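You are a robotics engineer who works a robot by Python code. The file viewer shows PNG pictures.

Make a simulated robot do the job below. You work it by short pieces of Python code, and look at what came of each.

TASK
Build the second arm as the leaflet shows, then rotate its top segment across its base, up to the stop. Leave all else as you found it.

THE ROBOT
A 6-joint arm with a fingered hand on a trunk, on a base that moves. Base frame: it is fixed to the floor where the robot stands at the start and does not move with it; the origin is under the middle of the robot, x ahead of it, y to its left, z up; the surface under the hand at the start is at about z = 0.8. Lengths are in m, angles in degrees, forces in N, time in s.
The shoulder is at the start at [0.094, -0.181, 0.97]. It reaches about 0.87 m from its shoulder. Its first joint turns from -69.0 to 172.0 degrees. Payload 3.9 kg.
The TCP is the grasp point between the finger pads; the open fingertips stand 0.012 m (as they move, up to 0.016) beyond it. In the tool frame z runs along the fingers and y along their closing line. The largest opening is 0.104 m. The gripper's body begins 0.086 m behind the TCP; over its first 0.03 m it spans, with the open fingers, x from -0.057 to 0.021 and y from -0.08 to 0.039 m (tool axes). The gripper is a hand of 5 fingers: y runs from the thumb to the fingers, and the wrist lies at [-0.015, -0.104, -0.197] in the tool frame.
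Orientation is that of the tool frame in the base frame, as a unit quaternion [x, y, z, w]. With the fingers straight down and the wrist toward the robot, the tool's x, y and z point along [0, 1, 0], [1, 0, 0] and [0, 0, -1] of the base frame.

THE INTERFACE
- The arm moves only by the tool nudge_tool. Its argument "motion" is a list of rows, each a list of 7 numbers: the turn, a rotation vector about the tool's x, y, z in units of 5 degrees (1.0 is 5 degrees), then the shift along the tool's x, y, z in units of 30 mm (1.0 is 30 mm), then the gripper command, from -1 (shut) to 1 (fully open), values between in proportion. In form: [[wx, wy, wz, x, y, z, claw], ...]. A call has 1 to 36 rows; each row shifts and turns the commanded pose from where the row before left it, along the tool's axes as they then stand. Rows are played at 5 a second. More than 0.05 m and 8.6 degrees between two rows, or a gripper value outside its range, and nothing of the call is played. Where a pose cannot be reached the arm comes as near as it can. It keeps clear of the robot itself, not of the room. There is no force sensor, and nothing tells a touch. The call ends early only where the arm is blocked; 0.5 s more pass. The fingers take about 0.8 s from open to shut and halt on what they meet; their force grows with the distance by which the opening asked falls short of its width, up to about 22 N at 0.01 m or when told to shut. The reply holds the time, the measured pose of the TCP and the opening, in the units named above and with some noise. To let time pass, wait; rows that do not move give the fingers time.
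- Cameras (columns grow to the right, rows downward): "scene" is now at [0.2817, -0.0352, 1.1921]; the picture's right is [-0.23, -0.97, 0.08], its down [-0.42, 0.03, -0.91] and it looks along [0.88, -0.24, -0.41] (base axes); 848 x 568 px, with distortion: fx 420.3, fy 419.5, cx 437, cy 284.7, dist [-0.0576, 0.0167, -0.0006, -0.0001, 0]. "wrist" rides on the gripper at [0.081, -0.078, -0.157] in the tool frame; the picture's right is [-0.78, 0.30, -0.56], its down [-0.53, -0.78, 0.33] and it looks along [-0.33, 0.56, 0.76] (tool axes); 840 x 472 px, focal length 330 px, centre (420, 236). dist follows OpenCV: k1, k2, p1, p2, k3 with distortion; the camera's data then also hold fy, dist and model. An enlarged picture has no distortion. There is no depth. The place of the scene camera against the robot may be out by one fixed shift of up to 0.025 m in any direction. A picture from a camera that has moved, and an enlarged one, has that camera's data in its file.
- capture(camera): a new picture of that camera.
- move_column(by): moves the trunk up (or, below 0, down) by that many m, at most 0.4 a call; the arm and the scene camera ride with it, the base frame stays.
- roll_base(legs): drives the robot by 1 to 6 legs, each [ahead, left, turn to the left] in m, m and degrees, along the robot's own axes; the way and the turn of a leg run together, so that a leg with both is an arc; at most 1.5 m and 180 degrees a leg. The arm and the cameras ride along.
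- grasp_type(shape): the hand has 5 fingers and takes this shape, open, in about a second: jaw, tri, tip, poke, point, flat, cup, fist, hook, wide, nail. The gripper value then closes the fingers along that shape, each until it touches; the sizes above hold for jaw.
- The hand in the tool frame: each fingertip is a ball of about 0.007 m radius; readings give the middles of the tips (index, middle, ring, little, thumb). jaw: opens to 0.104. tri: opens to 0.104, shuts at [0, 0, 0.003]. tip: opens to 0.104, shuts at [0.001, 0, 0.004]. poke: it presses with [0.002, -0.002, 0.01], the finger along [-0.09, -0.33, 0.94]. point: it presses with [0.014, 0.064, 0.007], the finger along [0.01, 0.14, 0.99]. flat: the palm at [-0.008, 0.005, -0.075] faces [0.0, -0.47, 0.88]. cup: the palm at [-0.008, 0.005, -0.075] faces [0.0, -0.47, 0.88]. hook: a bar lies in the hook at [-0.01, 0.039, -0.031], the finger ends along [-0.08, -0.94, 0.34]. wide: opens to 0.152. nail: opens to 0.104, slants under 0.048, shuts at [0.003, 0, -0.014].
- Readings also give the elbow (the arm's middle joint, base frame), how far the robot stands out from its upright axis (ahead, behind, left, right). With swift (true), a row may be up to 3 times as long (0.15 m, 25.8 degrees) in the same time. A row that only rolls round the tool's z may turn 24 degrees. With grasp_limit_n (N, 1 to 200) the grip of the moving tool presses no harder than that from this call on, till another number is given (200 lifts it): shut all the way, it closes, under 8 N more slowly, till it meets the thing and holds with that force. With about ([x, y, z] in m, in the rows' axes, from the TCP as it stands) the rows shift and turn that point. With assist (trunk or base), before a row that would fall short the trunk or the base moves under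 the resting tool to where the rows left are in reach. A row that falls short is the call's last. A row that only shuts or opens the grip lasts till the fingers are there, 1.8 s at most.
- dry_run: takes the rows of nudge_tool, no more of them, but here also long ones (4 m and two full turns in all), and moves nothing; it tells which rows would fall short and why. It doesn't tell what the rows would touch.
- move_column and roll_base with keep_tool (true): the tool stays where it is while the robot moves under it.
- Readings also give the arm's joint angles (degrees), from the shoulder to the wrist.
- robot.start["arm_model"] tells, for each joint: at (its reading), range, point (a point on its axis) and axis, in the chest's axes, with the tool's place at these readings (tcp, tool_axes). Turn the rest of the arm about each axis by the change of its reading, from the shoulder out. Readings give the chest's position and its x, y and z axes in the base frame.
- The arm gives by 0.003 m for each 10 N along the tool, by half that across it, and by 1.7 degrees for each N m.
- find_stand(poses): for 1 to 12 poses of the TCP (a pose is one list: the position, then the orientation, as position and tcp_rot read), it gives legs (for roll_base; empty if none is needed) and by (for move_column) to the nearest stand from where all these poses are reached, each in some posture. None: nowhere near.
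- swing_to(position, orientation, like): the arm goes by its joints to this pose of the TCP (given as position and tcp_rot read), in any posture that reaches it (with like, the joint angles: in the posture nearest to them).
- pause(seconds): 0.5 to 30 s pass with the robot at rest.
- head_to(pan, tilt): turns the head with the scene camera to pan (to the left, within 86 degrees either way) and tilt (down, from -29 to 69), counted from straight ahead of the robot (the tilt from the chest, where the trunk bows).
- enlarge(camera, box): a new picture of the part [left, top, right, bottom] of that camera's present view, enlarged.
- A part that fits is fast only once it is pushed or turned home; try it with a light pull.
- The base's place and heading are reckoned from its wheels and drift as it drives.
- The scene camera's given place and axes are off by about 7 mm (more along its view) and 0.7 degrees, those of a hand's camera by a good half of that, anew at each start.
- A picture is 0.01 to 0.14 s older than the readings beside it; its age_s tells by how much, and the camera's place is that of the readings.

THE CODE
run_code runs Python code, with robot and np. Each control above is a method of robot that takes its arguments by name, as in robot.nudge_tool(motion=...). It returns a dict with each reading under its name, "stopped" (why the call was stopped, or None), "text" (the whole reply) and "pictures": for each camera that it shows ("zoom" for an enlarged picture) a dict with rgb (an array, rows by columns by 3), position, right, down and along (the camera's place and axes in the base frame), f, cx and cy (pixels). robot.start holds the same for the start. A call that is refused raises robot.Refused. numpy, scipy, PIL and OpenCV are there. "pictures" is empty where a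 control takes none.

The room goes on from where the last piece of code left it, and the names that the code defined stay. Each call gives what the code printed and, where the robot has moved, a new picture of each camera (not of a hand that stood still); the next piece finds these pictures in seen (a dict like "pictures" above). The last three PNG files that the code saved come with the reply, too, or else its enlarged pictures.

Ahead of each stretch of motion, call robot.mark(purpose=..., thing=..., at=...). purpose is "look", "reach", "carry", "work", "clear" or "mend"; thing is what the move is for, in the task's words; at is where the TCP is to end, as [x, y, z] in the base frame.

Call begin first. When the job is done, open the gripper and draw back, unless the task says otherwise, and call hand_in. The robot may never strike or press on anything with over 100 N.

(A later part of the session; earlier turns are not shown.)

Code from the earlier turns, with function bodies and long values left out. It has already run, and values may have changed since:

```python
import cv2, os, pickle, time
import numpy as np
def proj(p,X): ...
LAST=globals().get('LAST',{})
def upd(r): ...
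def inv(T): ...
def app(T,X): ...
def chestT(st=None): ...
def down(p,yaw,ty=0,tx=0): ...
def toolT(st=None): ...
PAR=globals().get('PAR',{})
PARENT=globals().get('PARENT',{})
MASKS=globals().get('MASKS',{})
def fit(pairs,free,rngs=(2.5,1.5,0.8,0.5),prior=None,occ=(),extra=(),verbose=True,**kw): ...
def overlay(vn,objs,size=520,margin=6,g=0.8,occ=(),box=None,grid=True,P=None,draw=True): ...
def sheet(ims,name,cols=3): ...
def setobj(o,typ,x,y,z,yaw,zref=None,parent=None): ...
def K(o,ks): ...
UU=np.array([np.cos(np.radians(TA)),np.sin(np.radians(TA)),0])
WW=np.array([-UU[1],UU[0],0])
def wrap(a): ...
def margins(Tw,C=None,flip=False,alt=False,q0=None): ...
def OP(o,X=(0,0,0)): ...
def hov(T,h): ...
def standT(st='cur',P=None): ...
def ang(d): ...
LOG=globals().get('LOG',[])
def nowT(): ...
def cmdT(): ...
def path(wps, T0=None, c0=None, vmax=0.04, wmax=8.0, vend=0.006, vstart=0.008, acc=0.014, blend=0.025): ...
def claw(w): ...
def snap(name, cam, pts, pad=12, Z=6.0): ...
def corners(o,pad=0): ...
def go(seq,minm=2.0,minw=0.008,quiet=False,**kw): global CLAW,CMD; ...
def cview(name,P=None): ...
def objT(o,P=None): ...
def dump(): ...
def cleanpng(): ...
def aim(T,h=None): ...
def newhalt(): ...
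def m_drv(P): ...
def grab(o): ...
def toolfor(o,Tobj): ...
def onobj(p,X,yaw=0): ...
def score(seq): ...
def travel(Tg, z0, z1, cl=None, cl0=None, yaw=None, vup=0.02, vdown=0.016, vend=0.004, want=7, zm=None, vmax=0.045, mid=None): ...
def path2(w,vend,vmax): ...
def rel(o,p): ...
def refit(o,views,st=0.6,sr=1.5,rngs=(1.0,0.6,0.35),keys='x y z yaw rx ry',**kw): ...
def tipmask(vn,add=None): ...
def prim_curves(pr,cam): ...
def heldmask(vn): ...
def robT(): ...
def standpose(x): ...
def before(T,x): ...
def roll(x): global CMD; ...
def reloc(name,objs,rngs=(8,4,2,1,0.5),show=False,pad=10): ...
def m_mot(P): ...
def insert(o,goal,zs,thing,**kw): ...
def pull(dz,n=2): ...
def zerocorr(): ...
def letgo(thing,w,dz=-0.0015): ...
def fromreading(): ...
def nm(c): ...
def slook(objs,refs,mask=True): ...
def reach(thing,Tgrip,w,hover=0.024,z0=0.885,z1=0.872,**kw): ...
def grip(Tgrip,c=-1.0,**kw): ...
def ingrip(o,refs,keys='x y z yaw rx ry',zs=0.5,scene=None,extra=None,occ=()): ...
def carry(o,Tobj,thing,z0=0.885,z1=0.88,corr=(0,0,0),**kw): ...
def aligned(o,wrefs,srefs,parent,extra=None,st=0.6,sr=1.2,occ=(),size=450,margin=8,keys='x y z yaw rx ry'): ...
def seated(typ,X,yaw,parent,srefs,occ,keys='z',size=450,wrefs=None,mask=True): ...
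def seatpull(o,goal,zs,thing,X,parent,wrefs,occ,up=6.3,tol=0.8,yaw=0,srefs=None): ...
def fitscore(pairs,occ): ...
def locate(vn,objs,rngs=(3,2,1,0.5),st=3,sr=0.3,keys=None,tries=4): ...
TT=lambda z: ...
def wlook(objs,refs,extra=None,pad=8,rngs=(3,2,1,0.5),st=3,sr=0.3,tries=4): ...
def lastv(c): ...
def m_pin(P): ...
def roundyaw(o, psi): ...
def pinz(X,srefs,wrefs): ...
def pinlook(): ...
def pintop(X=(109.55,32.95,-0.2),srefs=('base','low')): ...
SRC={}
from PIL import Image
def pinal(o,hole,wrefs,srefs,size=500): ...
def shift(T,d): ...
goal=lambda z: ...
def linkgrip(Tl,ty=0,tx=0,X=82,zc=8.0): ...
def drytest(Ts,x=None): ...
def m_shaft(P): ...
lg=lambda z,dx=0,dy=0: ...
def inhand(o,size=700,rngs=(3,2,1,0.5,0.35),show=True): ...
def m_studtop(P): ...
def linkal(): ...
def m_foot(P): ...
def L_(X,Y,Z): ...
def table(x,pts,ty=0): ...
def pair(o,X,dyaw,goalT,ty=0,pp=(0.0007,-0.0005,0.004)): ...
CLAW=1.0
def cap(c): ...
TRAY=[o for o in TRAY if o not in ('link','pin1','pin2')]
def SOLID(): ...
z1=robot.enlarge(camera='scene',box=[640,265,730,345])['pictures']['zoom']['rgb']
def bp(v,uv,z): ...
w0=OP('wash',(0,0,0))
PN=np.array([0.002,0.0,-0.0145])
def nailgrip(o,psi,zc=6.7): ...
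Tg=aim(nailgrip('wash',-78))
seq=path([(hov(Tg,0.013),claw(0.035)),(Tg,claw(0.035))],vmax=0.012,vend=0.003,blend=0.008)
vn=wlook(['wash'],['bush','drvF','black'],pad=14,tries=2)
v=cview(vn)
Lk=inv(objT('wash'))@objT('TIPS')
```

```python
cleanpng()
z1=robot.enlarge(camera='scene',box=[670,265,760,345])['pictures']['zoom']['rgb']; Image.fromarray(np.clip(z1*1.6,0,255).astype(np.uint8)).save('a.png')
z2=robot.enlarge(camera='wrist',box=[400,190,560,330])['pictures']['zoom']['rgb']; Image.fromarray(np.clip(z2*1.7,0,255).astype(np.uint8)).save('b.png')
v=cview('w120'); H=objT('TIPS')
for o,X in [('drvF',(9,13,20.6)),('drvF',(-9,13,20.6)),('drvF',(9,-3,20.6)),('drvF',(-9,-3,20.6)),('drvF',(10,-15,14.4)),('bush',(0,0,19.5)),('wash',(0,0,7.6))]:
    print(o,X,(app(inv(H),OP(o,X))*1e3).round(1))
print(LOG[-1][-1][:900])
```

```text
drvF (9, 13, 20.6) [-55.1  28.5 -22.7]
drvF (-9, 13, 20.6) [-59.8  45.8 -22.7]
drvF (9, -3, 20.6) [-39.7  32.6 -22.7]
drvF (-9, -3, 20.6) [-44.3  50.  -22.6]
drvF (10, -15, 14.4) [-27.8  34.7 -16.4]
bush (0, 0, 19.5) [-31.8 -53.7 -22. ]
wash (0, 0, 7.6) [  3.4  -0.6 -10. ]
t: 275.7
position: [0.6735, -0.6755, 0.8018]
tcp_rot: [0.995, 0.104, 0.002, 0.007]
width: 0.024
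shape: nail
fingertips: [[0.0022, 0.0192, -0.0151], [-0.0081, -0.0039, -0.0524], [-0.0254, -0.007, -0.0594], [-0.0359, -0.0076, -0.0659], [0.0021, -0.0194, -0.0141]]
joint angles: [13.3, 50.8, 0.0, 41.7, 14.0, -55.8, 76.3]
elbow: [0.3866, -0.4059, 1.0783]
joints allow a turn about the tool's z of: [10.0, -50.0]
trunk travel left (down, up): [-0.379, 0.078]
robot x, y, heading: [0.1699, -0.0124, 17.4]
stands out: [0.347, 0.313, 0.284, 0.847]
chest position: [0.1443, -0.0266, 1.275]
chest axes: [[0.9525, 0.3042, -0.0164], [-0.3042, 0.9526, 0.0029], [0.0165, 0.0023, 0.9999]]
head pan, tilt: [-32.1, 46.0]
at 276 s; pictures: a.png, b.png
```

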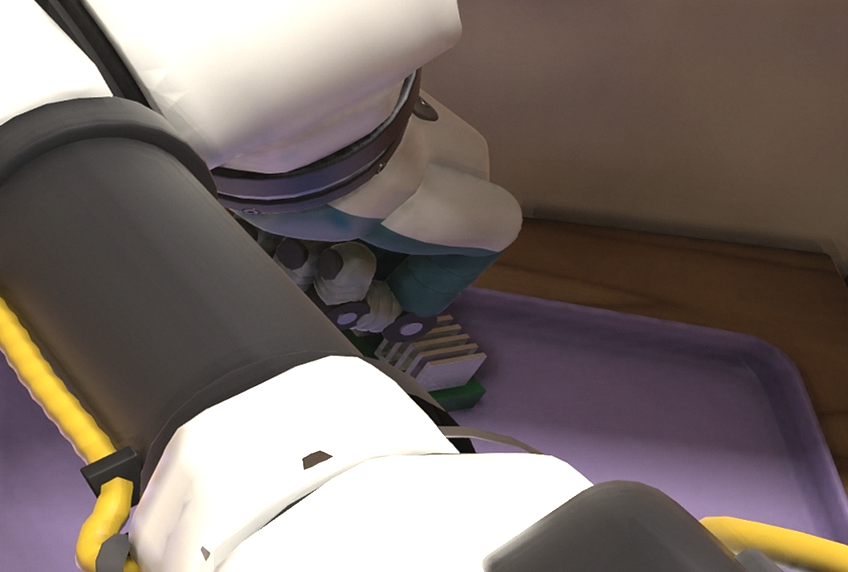

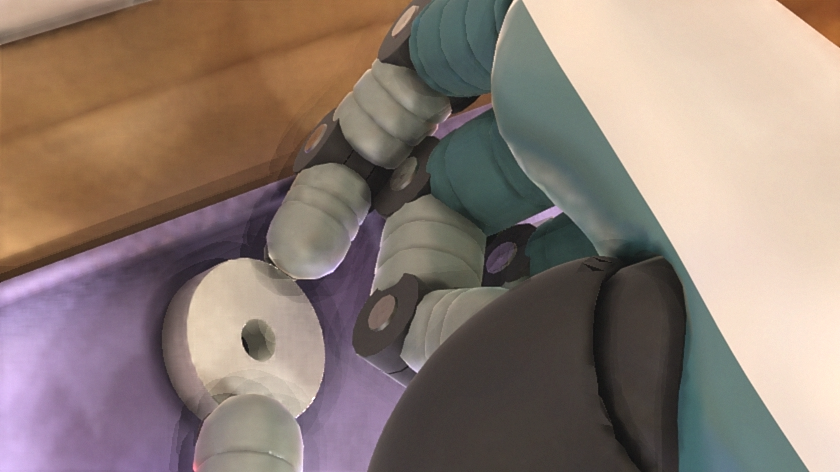

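```python
ps=robot.enlarge(camera='scene',box=[670,265,760,345])['pictures']['zoom']; pw=robot.enlarge(camera='wrist',box=[400,190,560,330])['pictures']['zoom']
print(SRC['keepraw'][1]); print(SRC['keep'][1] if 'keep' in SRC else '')
Tt=toolT()
def ray_tool(p,uv):
    d=np.array(p['along'])+np.array(p['right'])*(uv[0]-p['cx'])/p['f']+np.array(p['down'])*(uv[1]-p['cy'])/p['f']
    Ti=inv(Tt); return app(Ti,np.array(p['position']))*1e3,Ti[:3,:3]@d
def atx(p,uv,x):
    o,d=ray_tool(p,uv); return (o+d*(x-o[0])/d[0]).round(1)
print('middle PIP',atx(pw,(403,175),-0.5),'DIP',atx(pw,(382,314),-1),'ring PIP',atx(pw,(500,257),-17),'index DIP',atx(pw,(316,137),10),'index PIP',atx(pw,(404,21),12))
print('little PIP',atx(ps,(411,329),-47),atx(ps,(411,329),-51),'DIP',atx(ps,(346,318),-45),'sink corner',atx(ps,(487,354),-59.8),atx(ps,(421,372),-55.1))
```

```text
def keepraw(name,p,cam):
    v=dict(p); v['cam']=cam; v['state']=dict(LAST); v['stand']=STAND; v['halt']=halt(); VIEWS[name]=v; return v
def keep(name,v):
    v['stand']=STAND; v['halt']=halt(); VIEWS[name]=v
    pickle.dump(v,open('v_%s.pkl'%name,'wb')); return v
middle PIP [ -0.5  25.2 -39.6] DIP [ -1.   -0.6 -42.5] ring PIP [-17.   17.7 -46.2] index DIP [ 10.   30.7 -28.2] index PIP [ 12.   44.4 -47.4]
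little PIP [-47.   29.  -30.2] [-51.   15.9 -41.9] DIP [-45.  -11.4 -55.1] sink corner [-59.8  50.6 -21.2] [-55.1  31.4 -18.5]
at 276 s; pictures: 1888_zoom.png, 1889_zoom.png
```

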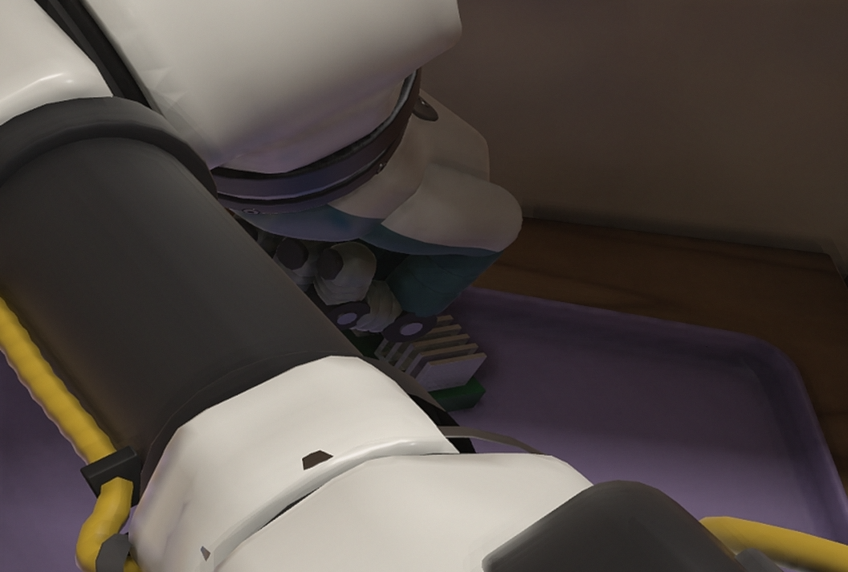

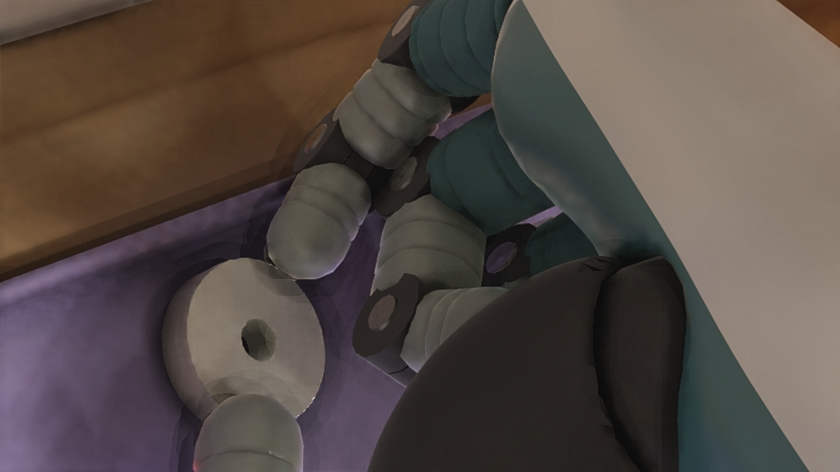

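```python
T0=hov(cmdT(),0.0047)
go([(T0,-1.0),(T0,-1.0),(T0,-1.0)])
print(LAST['fingertips'])
vn=wlook(['wash'],['bush','black'],pad=14,tries=2); heldmask(vn)
refit('wash',[vn],st=1.5,sr=3,keys='x y z rx ry',rngs=(2,1.2,0.7,0.35))
cleanpng(); sheet([overlay(vn,['wash'],size=700,margin=20)],'m.png'); v=cview(vn)
Lk=inv(objT('wash'))@objT('TIPS'); print((app(Lk,np.array(LAST['fingertips']))*1e3).round(1))
```

```text
rows 3 min margin 22 at 1 end 22 wall 0.086 max dq 4 end q [ 17  50   0  38  13 -55  74]
t 276.7 pos [ 676.9 -672.3  802.6] yaw -78.0 z-axis [ 0.005 -0.006 -1.   ] w 0.0229 q [12.1, 51.2, 0.0, 43.6, 15.0, -56.9, 76.7] stopped None
   meas-cmd mm [-0.25 -1.49  1.17] deg(tool) [-0.29 -0.04  0.06]
[[0.0019, 0.0189, -0.0135], [-0.0091, -0.0036, -0.057], [-0.0255, -0.0057, -0.0642], [-0.037, -0.005, -0.0693], [0.0021, -0.0194, -0.0141]]
H75.tx=0.89(0.12) H75.ty=-2.80(0.07) H75.tz=1.34(0.27) H75.rx=-0.14(0.21) H75.ry=0.13(0.21) H75.rz=0.02(0.06)
  res: w121/bush n141 m0.05 w121/black n82 m0.03
wash.x=680.85(0.34) wash.y=-672.80(0.60) wash.z=-0.27(0.82) wash.rx=0.60(1.05) wash.ry=-0.12(0.99)
  res: w121/wash n102 m0.04
[[  3.  -18.7  12.8]
 [-12.5   1.5  56. ]
 [-29.    0.2  63.2]
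 [-40.1  -2.8  68.4]
 [ -4.9  18.8  12.9]]
at 277 s; pictures: scene, wrist, m.png
```

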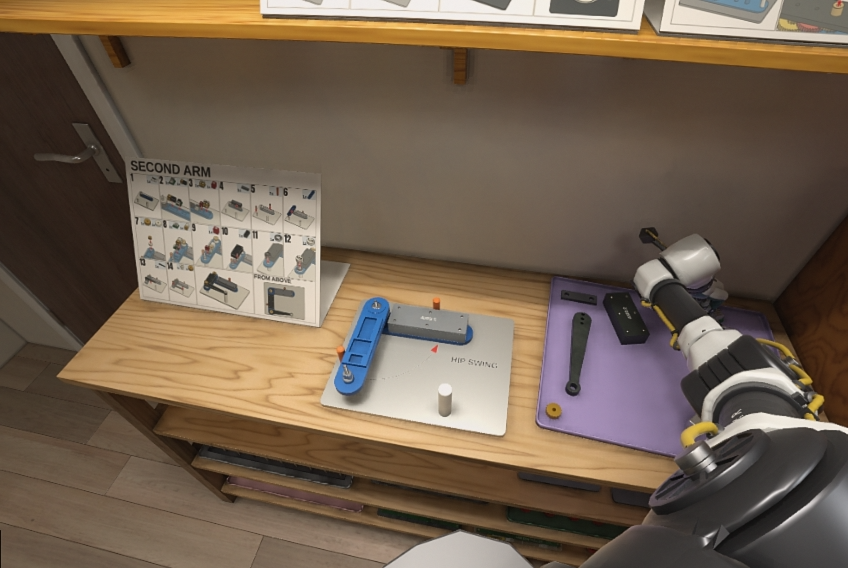

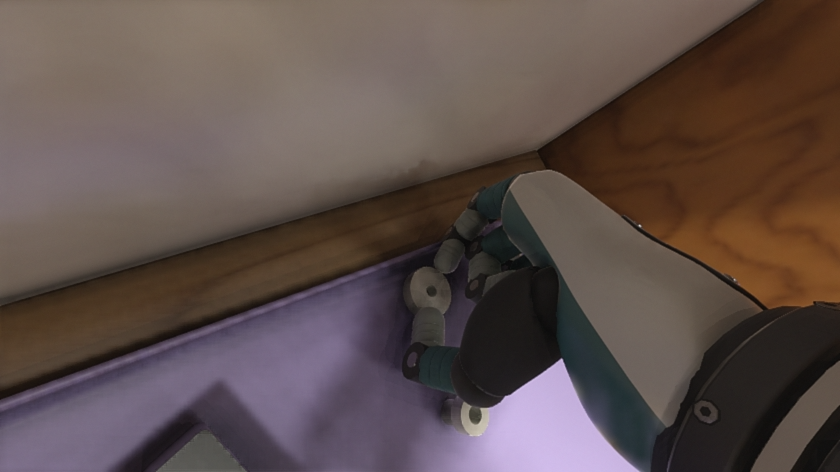

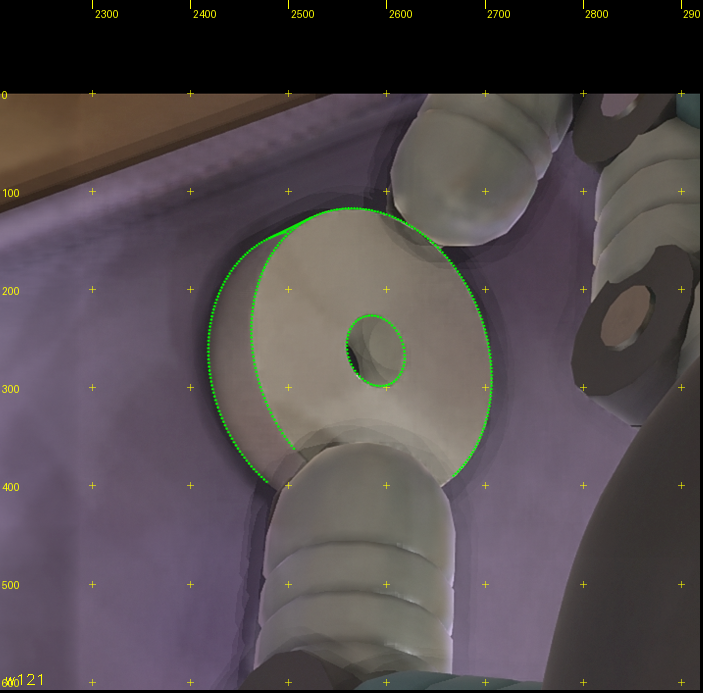

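```python
PAR['wash.z']=0; PAR['wash.rx']=PAR['wash.ry']=0; refit('wash',['w121'],keys='x y',rngs=(0.7,0.35)); cview('w121'); grab('wash')
TRAY.remove('wash')
T0=cmdT(); robot.mark(purpose='carry',thing='washer',at=[float(x) for x in L_(0,0,10)])
go([(hov(T0,h),-1.0) for h in (0.004,0.012,0.020,0.028)])
im=inhand('wash',size=500)
```

```text
wash.x=680.92(0.08) wash.y=-672.69(0.11)
  res: w121/wash n102 m0.06
wash.x=-0.3 wash.y=3.1 wash.z=1.2 wash.yaw=77.9 wash.rx=-0.1 wash.ry=0.2
rows 4 min margin 25 at 0 end 30 wall 0.086 max dq 3 end q [  9  54   0  49  19 -61  77]
t 277.8 pos [ 676.3 -671.2  829.5] yaw -77.8 z-axis [ 0.004  0.    -1.   ] w 0.0216 q [5.8, 55.6, 0.0, 53.0, 20.6, -62.0, 79.3] stopped None
   meas-cmd mm [-0.85 -0.39  0.07] deg(tool) [ 0.05  0.   -0.06]
wash.x=-0.77(0.55) wash.y=3.50(0.49) wash.z=0.88(0.89) wash.yaw=77.90(2.00) wash.rx=0.89(0.97) wash.ry=1.73(1.13)
  res: w122/wash n103 m0.06
[[3.8, -18.8, 12.7], [-12.4, 2.1, 53.0], [-5.3, 19.5, 13.6]]
at 278 s; pictures: scene, wrist, m.png
```

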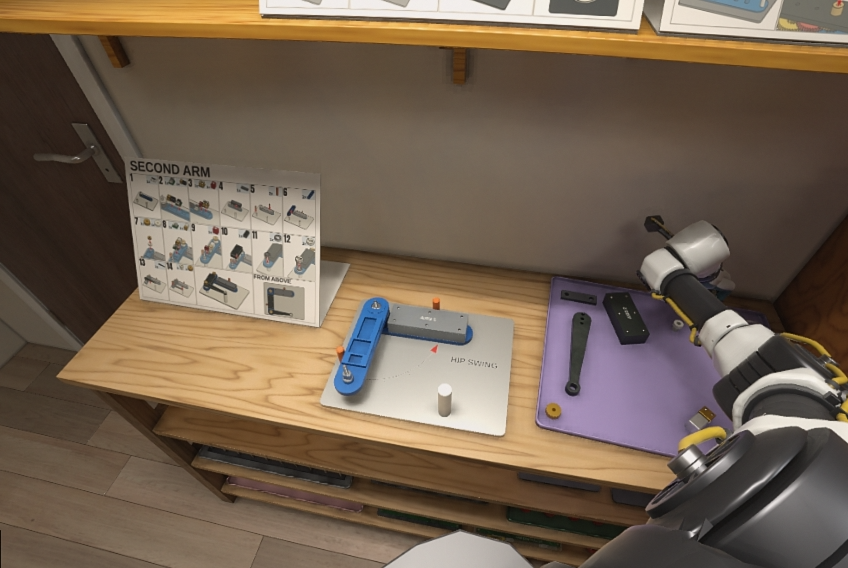

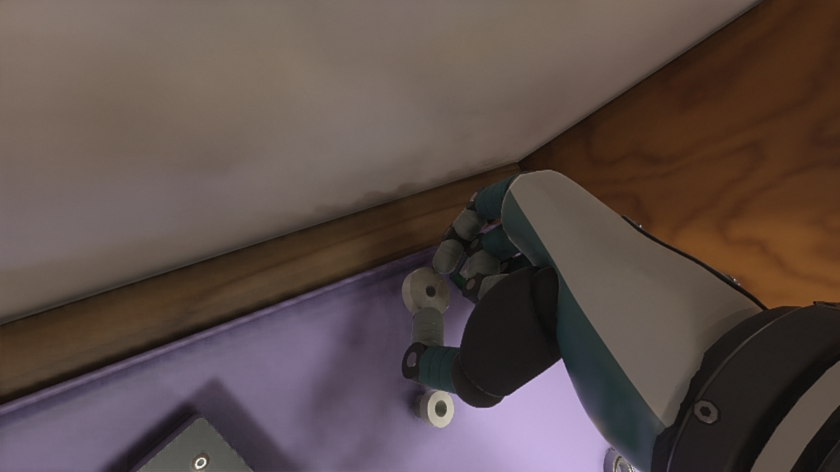

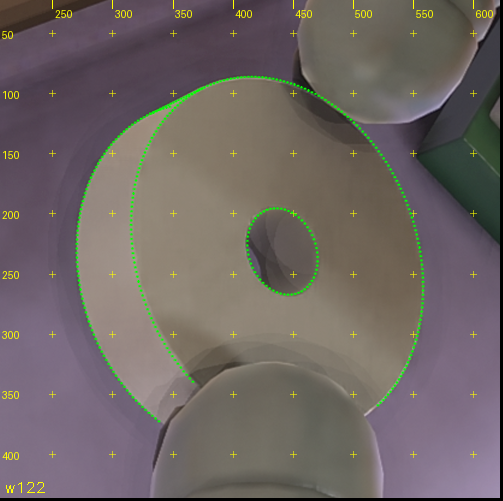

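```python
def ryaw(o,psi,parent):
    T=toolfor(o,objT(parent)); return wrap(psi-ang(T[:2,1]))
yw=ryaw('wash',45,'link'); goal=lambda z:onobj('link',(0,0,z),yw)
carry('wash',goal(31),'washer',z0=0.878,z1=0.890,corr=(0.5,-2.2,-0.4),vmax=0.04)
vn=wlook(['wash','link'],['link','grey','low','base'],pad=8,tries=3); heldmask(vn)
vs=slook(['wash'],['base','link','grey']); MASKS[vs]=[]; cview(vn)
refit('wash',[vn,vs],st=1.5,sr=3,keys='x y z rx ry',rngs=(2,1.2,0.7,0.35)); cview(vn); rel('wash','link')
ims=[overlay(vn,['wash','link'],size=600,occ=['wash']),overlay(vs,['wash','studtop'],size=500,margin=20)]; v=cview(vn)
cleanpng(); sheet(ims,'m.png',cols=3)
```

```text
rows 21 min margin 22 at 5 end 27 wall 0.086 max dq 10 end q [ 30   8   0  84  25 -78 -27]
t 283.0 pos [799.4 -60.  882.1] yaw 44.8 z-axis [ 0.03   0.009 -1.   ] w 0.0222 q [29.3, 8.3, 0.0, 85.2, 24.4, -78.5, -26.1] stopped None
   meas-cmd mm [ 0.86  0.6  -0.35] deg(tool) [0.14 0.06 0.18]
H77.tx=2.17(0.06) H77.ty=-2.65(0.05) H77.tz=-0.33(0.09) H77.rx=0.07(0.05) H77.ry=0.03(0.08) H77.rz=-0.22(0.03)
  res: w123/link n1036 m0.07 w123/grey n153 m0.05 w123/low n55 m0.09 w123/base n65 m0.06
s124.tx=0.22(0.24) s124.ty=0.08(0.27) s124.tz=-0.15(0.24) s124.rx=-0.00(0.02) s124.ry=0.01(0.02) s124.rz=0.02(0.02)
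  res: s124/base n336 m0.12 s124/link n1292 m0.05 s124/grey n364 m0.15
wash.x=-0.76(0.33) wash.y=3.35(0.32) wash.z=1.02(0.52) wash.rx=0.29(0.60) wash.ry=0.92(0.71)
  res: w123/wash n104 m0.04 s124/wash n122 m0.05
wash in link: xyz [-1.85 -0.26 31.21] yaw -32.57 lean x 0.78 y 0.59 deg
at 283 s; pictures: scene, wrist, m.png
```

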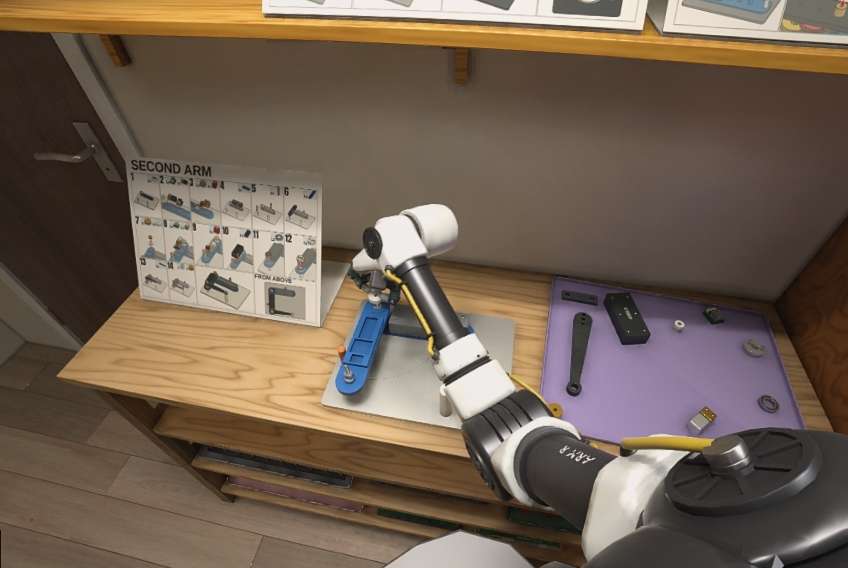

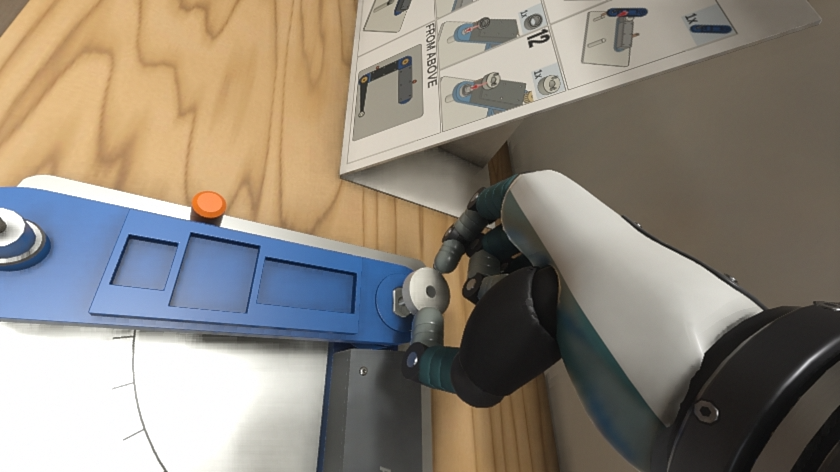

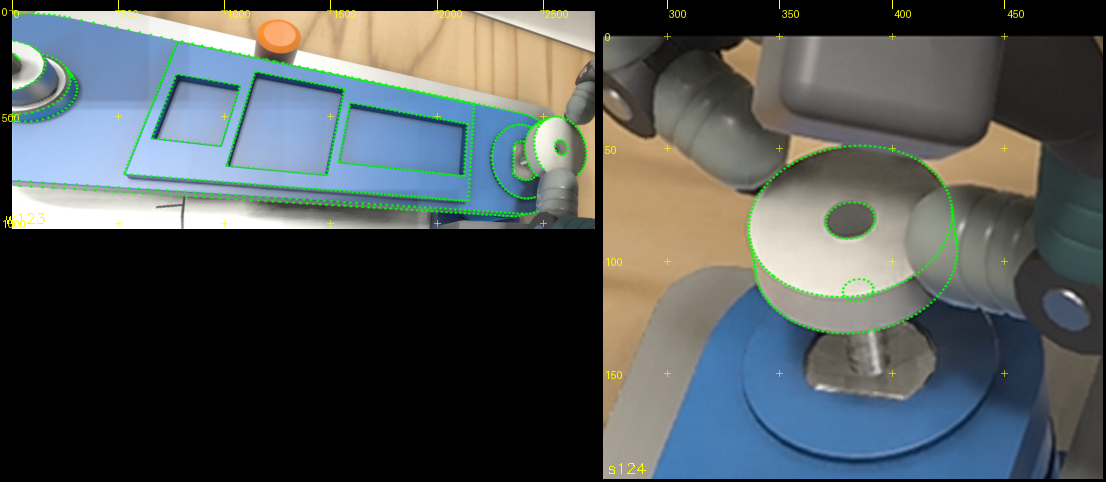

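```python
yw=ryaw('wash',45,'link'); goal=lambda z:onobj('link',(0,0,z),yw)
zp=insert('wash',goal,[29.2,27.6,26.2,24.6,22,18.5,15,12.6],'washer')
def roundal(o,parent,wrefs,srefs,keys='x y z rx ry',st=1.5,sr=3,extra_objs=[],occ=(),smask=False,rngs=(2,1.2,0.7,0.35)):
    vn=wlook([o],wrefs,pad=8,tries=2); heldmask(vn)
    vs=[vn]
    if srefs:
        s=slook([o],srefs); MASKS[s]=MASKS[s][:2] if smask else []; vs.append(s)
    cview(vn); refit(o,vs,st=st,sr=sr,keys=keys,rngs=rngs,occ=occ); cview(vn); rel(o,parent)
    ims=[overlay(v,[o]+extra_objs,size=500,margin=14,occ=occ) for v in vs]; cview(vn); return ims
cleanpng(); sheet(roundal('wash','link',['link','grey','low','base'],['base','link','grey'],extra_objs=['studtop']),'m.png',cols=3)
```

```text
rows 8 min margin 27 at 7 end 27 wall 0.141 max dq 1 end q [ 29   8   0  82  25 -76 -28]
t 285.1 pos [798.2 -59.4 863.2] yaw 45.3 z-axis [ 0.016  0.002 -1.   ] w 0.0222 q [28.8, 8.0, 0.0, 82.7, 24.5, -76.6, -27.6] stopped None
   meas-cmd mm [ 1.46  0.64 -0.59] deg(tool) [ 0.17 -0.2  -0.06]
by the readings the part is at z 12.31 (asked 12.6)
H78.tx=1.62(0.04) H78.ty=-3.09(0.05) H78.tz=-0.57(0.09) H78.rx=-0.05(0.05) H78.ry=-0.24(0.07) H78.rz=0.06(0.04)
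  res: w125/link n986 m0.07 w125/grey n146 m0.10 w125/low n53 m0.07 w125/base n68 m0.06
s126.tx=0.27(0.24) s126.ty=0.10(0.27) s126.tz=-0.26(0.24) s126.rx=-0.00(0.02) s126.ry=0.01(0.02) s126.rz=0.02(0.02)
  res: s126/base n322 m0.11 s126/link n1276 m0.04 s126/grey n366 m0.15
wash.x=-0.67(0.35) wash.y=3.26(0.33) wash.z=0.99(0.55) wash.rx=-0.06(0.63) wash.ry=0.85(0.73)
  res: w125/wash n96 m0.03 s126/wash n121 m0.08
wash in link: xyz [ 0.22  0.59 12.32] yaw -32.06 lean x 0.65 y -0.05 deg
at 285 s; pictures: scene, wrist, m.png
```

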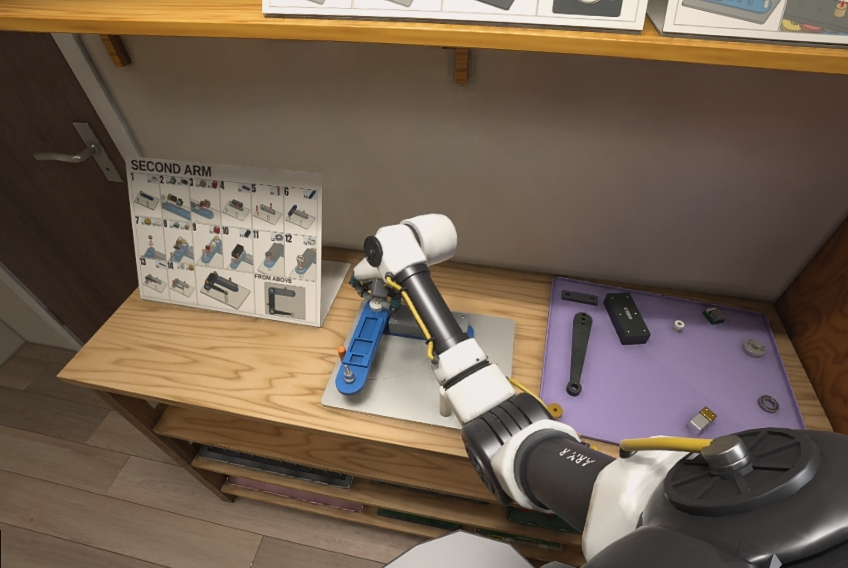

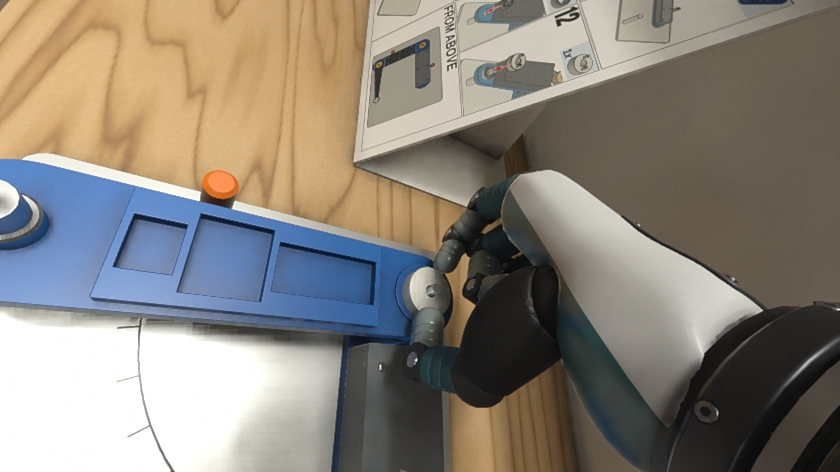

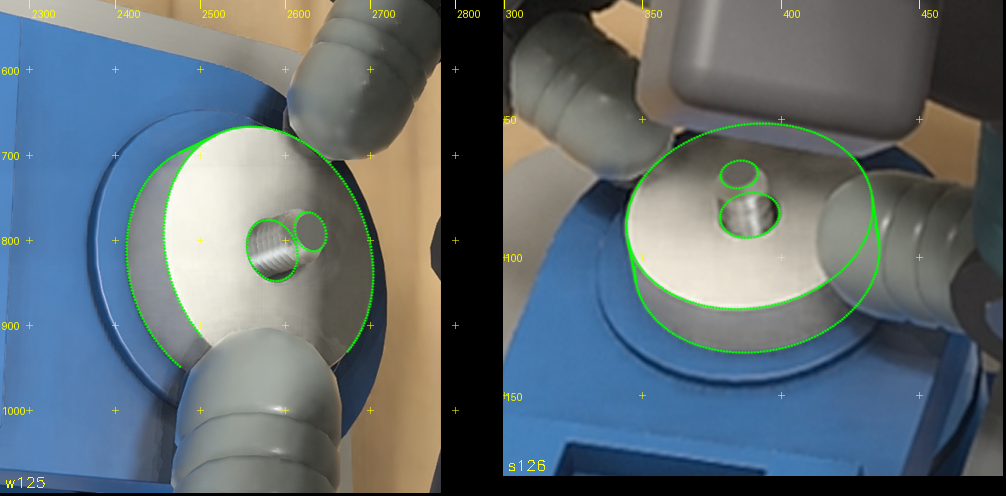

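```python
Rl=objT('link')[:3,:3]
def lshift(T,d):
    T=T.copy(); T[:3,3]+=objT('link')[:3,:3]@np.array(d,float)*1e-3; return T
T0=cmdT(); p0=nowT()[:3,3]
go([(lshift(T0,(-0.1,-0.4,-1.6)),CLAW),(lshift(T0,(-0.1,-0.5,-3.2)),CLAW),(lshift(T0,(-0.1,-0.5,-4.6)),CLAW)])
print(Rl.T@(nowT()[:3,3]-p0)*1e3)
cleanpng(); sheet(roundal('wash','link',['link','grey','low','base'],['base','link','grey'],extra_objs=['studtop']),'m.png',cols=3)
```

```text
rows 3 min margin 27 at 2 end 27 wall 0.141 max dq 1 end q [ 29   8   0  81  25 -75 -28]
t 286.2 pos [796.9 -59.5 862.5] yaw 45.2 z-axis [ 0.021  0.004 -1.   ] w 0.023 q [28.8, 7.9, 0.0, 82.3, 24.6, -76.1, -27.8] stopped None
   meas-cmd mm [-0.14  0.13  3.31] deg(tool) [-0.13 -0.33  0.05]
[ 1.1374  0.6374 -0.7   ]
H79.tx=1.56(0.04) H79.ty=-3.14(0.05) H79.tz=2.83(0.09) H79.rx=0.03(0.05) H79.ry=-0.42(0.07) H79.rz=0.05(0.04)
  res: w127/link n976 m0.07 w127/grey n149 m0.09 w127/low n52 m0.07 w127/base n66 m0.06
s128.tx=0.13(0.24) s128.ty=0.12(0.28) s128.tz=-0.20(0.24) s128.rx=-0.00(0.02) s128.ry=0.01(0.02) s128.rz=0.02(0.02)
  res: s128/base n327 m0.12 s128/link n1247 m0.04 s128/grey n362 m0.14
wash.x=-0.50(0.35) wash.y=3.66(0.33) wash.z=1.77(0.56) wash.rx=0.68(0.62) wash.ry=1.28(0.72)
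  res: w127/wash n100 m0.03 s128/wash n113 m0.08
wash in link: xyz [ 0.48 -0.12 11.89] yaw -32.05 lean x -0.06 y -0.05 deg
at 286 s; pictures: scene, wrist, m.png
```

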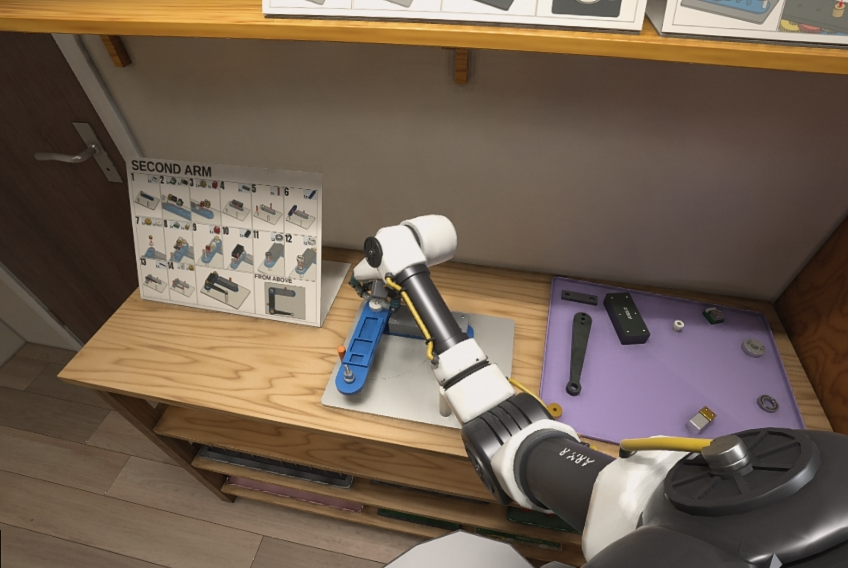

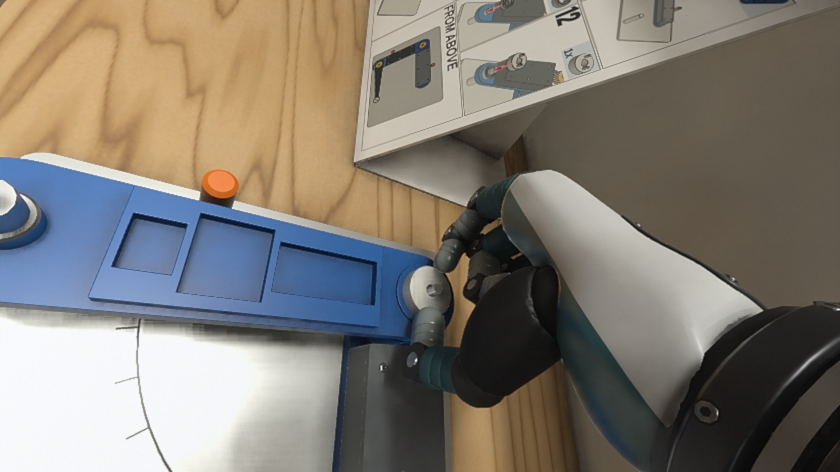

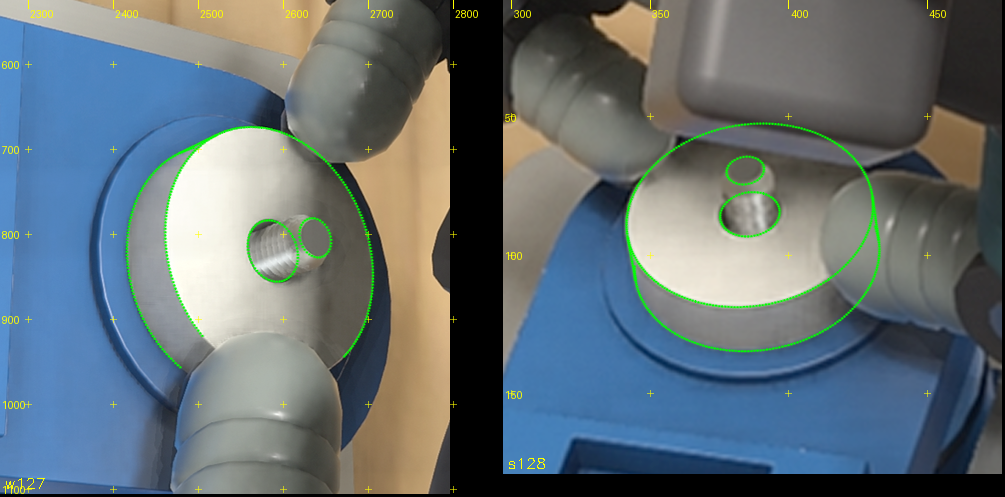

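```python
pull(6.0)
cleanpng(); sheet(roundal('wash','link',['link','grey','low','base'],['base','link','grey'],extra_objs=['studtop'],rngs=(3,2,1.2,0.7,0.35)),'m.png',cols=3)
```

```text
rows 3 min margin 27 at 0 end 27 wall 0.142 max dq 2 end q [ 30   8   0  81  25 -76 -28]
pull 6.0 mm: hand moved [-0.5 -1.   1.5] w 0.0229
H80.tx=1.39(0.04) H80.ty=-3.53(0.05) H80.tz=-1.76(0.09) H80.rx=-0.06(0.05) H80.ry=-0.26(0.07) H80.rz=0.03(0.04)
  res: w129/link n984 m0.07 w129/grey n153 m0.09 w129/low n54 m0.07 w129/base n67 m0.07
s130.tx=0.27(0.24) s130.ty=0.05(0.27) s130.tz=-0.11(0.24) s130.rx=-0.01(0.02) s130.ry=0.01(0.02) s130.rz=0.02(0.02)
  res: s130/base n321 m0.10 s130/link n1277 m0.05 s130/grey n372 m0.16
wash.x=-0.73(0.34) wash.y=3.41(0.32) wash.z=1.70(0.54) wash.rx=0.61(0.61) wash.ry=0.87(0.76)
  res: w129/wash n102 m0.03 s130/wash n117 m0.07
wash in link: xyz [ 0.3   0.61 13.24] yaw -32.07 lean x 0.04 y 0.17 deg
at 287 s; pictures: scene, wrist, m.png
```

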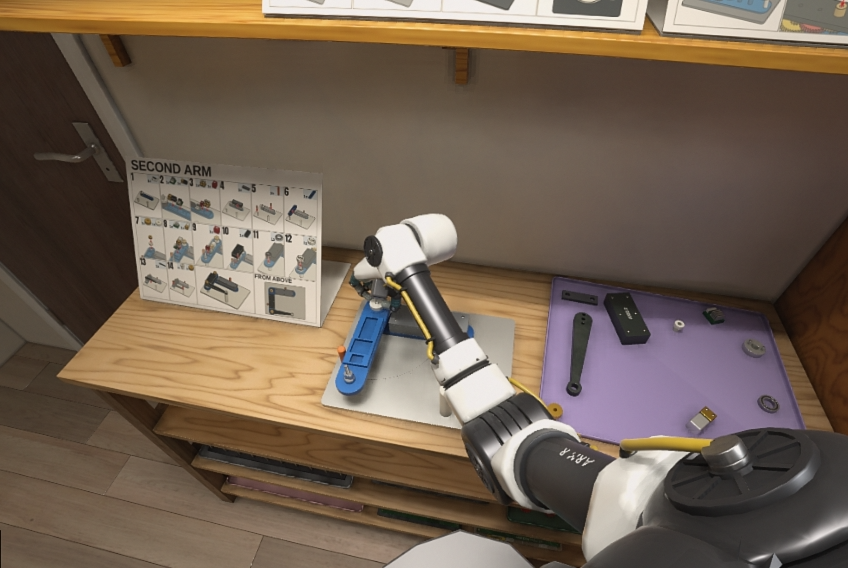

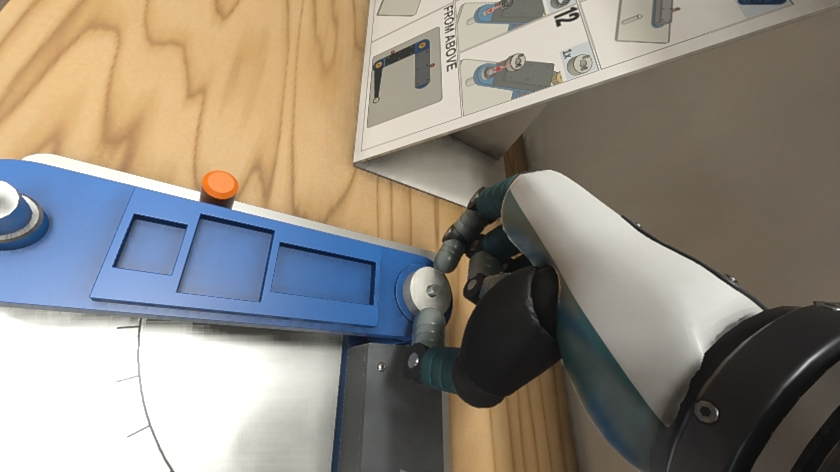

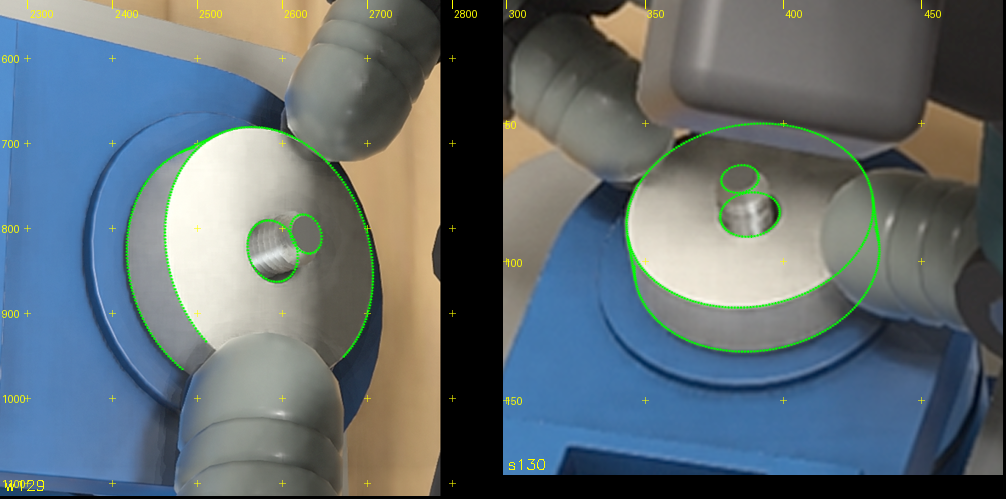

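```python
T0=lshift(cmdT(),(0,-0.4,-2.6)); robot.mark(purpose='clear',thing='washer',at=[float(x) for x in T0[:3,3]])
go([(T0,CLAW),(T0,claw(0.036))],quiet=True)
setobj('wash','wash',0,0,11.7,0,parent='link')
ims=roundal('wash','link',['link','grey','low','base'],['base','link','grey'],keys='x y z',extra_objs=['studtop'],rngs=(1.2,0.7,0.35))
vn,vs=lastv('w'),lastv('s')
fit([(vn,'wash'),(vs,'wash')],K('wash','x y z'),rngs=(0.5,0.3))
cleanpng(); sheet(ims,'m.png',cols=3); v=cview(vn); print(LAST['fingertips'])
```

```text
rows 2 min margin 27 at 0 end 27 wall 0.141 max dq 1 end q [ 29   8   0  81  25 -76 -28]
H81.tx=1.26(0.04) H81.ty=-3.66(0.05) H81.tz=-1.96(0.08) H81.rx=-0.05(0.05) H81.ry=-0.25(0.07) H81.rz=0.05(0.04)
  res: w131/link n990 m0.07 w131/grey n141 m0.10 w131/low n52 m0.08 w131/base n66 m0.06
s132.tx=0.25(0.24) s132.ty=0.05(0.27) s132.tz=-0.12(0.24) s132.rx=-0.01(0.02) s132.ry=0.01(0.02) s132.rz=0.02(0.02)
  res: s132/base n322 m0.10 s132/link n1282 m0.05 s132/grey n370 m0.16
wash.x=-0.08(0.35) wash.y=0.69(0.17) wash.z=12.19(0.47)
  res: w131/wash n125 m0.04 s132/wash n125 m0.07
wash in link: xyz [-0.08  0.69 12.19] yaw -0.00 lean x 0.00 y 0.00 deg
wash.x=-0.00(0.39) wash.y=0.73(0.18) wash.z=12.30(0.52)
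  res: w131/wash n125 m0.04 s132/wash n126 m0.07
[[0.0022, 0.0253, -0.0136], [-0.0088, -0.0038, -0.0471], [-0.0247, -0.0061, -0.0577], [-0.036, -0.0068, -0.0632], [0.0024, -0.0265, -0.0149]]
at 289 s; pictures: scene, wrist, m.png
```

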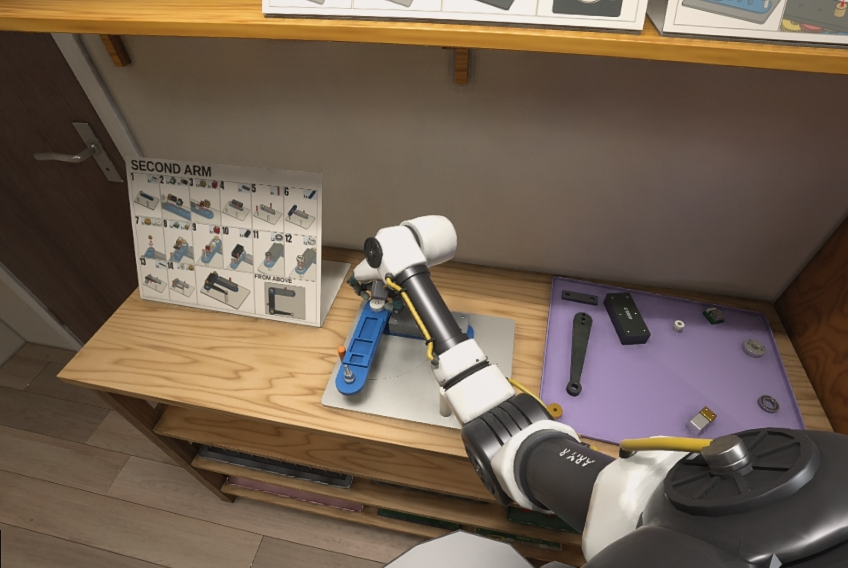

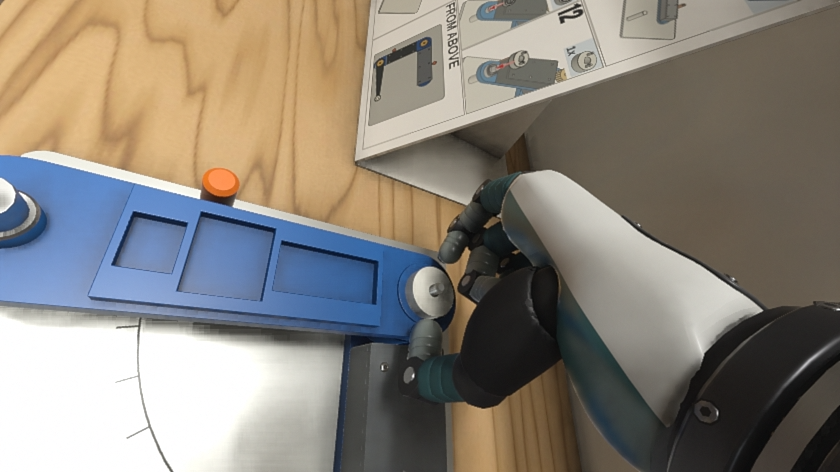

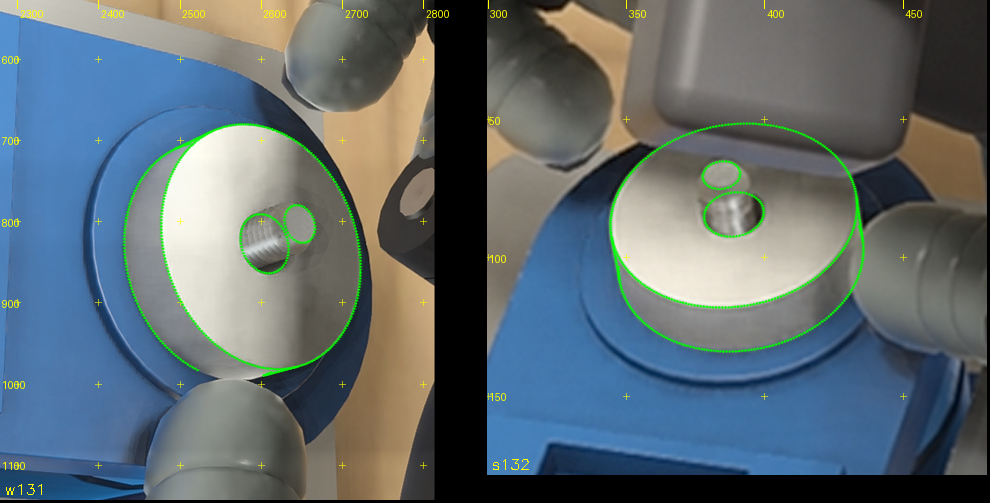

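```python
setobj('wash','wash',0,0.6,12.1,0,parent='link'); dump()
def topview(vn,c,z,half=60,sc=6):
    v=cview(vn); g=(np.arange(2*half*sc)+0.5)/sc-half
    Pw=c[None,None,:]+(-g[:,None,None]*UU-g[None,:,None]*WW)*1e-3; Pw[...,2]=z
    uv=proj(v,Pw.reshape(-1,3)).reshape(len(g),len(g),2).astype(np.float32)-0.5
    a=cv2.remap(v['rgb'],uv[...,0],uv[...,1],cv2.INTER_LINEAR).copy()
    for k in range(-half+10,half,10):
        for j in range(-half+10,half,10): cv2.drawMarker(a,((k+half)*sc,(j+half)*sc),(255,255,0),cv2.MARKER_CROSS,5 if k or j else 15,1)
    return a
snap('sN','scene',np.vstack([corners('nutL')]),pad=28)
c=OP('nutL',(0,0,0))
ims=[topview(v,c,z,half=50,sc=4) for z in (0.804,0.811) for v in ('w106','sN','w107')]
cleanpng(); sheet(ims,'m.png',cols=3); v=cview(lastv('w'))
```

```text
at 289 s; pictures: m.png
```

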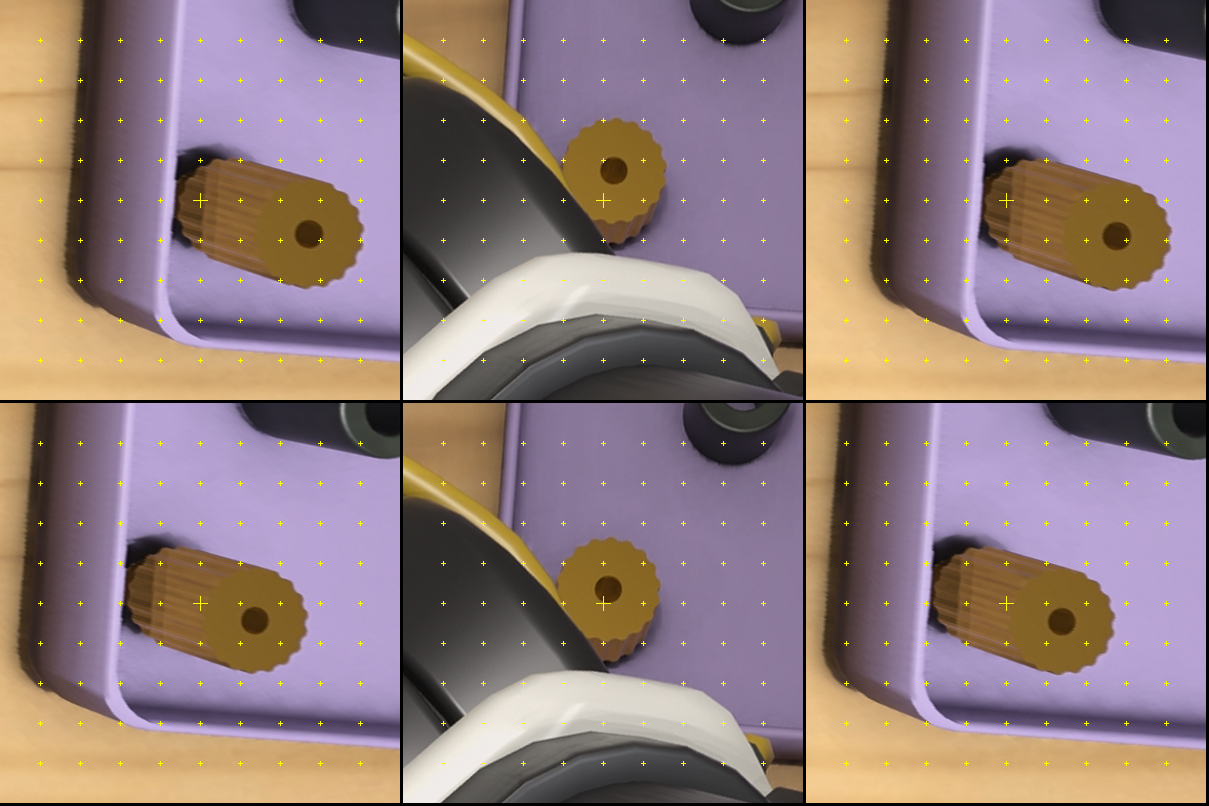

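```python
PT=(0.0,0.0,0.0035)
def rpinch(o,z,psi,pp,ty=0):
    T=down(OP(o,(0,0,z)),psi,ty); T[:3,3]-=T[:3,:3]@np.array(pp); return T
Tn=rpinch('nutL',9.3,-55,PT)
robot.mark(purpose='reach',thing='gold nut',at=[float(x) for x in Tn[:3,3]])
seq=travel(hov(Tn,0.036),0.902,0.895,vend=0.008)
for T,c in seq: print(((inv(objT('base'))@T)[:3,3]*1e3).round(0),end=' ')
go(seq)
r=upd(robot.grasp_type(shape='tri')); CLAW=1.0
vn=wlook(['nutL'],['nutL','arm'],pad=8,tries=3)
cleanpng(); sheet([overlay(vn,['nutL','arm'],size=900)],'m.png'); v=cview(vn)
```

```text
[-2.  0. 67.] [ 1. -1. 86.] [16. -7. 92.] [ 39. -16.  91.] [ 66. -26.  91.] [ 92. -36.  90.] [119. -47.  90.] [145. -57.  89.] [172. -67.  89.] [198. -77.  88.] [225. -88.  88.] [251. -98.  87.] [ 278. -108.   86.] [ 301. -117.   86.] [ 319. -124.   86.] [ 332. -129.   83.] [ 339. -132.   70.] [ 340. -132.   55.] [ 340. -132.   43.] rows 19 min margin 9 at 15 end 16 wall 0.135 max dq 9 end q [-26  26   0 128 -13 -96  84]
t 293.9 pos [ 534.3 -313.   852.9] yaw -54.6 z-axis [-0.002  0.006 -1.   ] w 0.0364 q [-25.4, 25.4, 0.0, 128.6, -14.2, -96.1, 83.1] stopped None
   meas-cmd mm [1.   1.37 0.09] deg(tool) [ 0.33  0.1  -0.37]
H82.tx=3.20(0.16) H82.ty=-2.02(0.31) H82.tz=-0.58(0.55) H82.rx=0.14(0.20) H82.ry=0.20(0.14) H82.rz=0.25(0.08)
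  res: w133/nutL n118 m0.12 w133/arm n424 m0.11
at 298 s; pictures: scene, wrist, m.png
```

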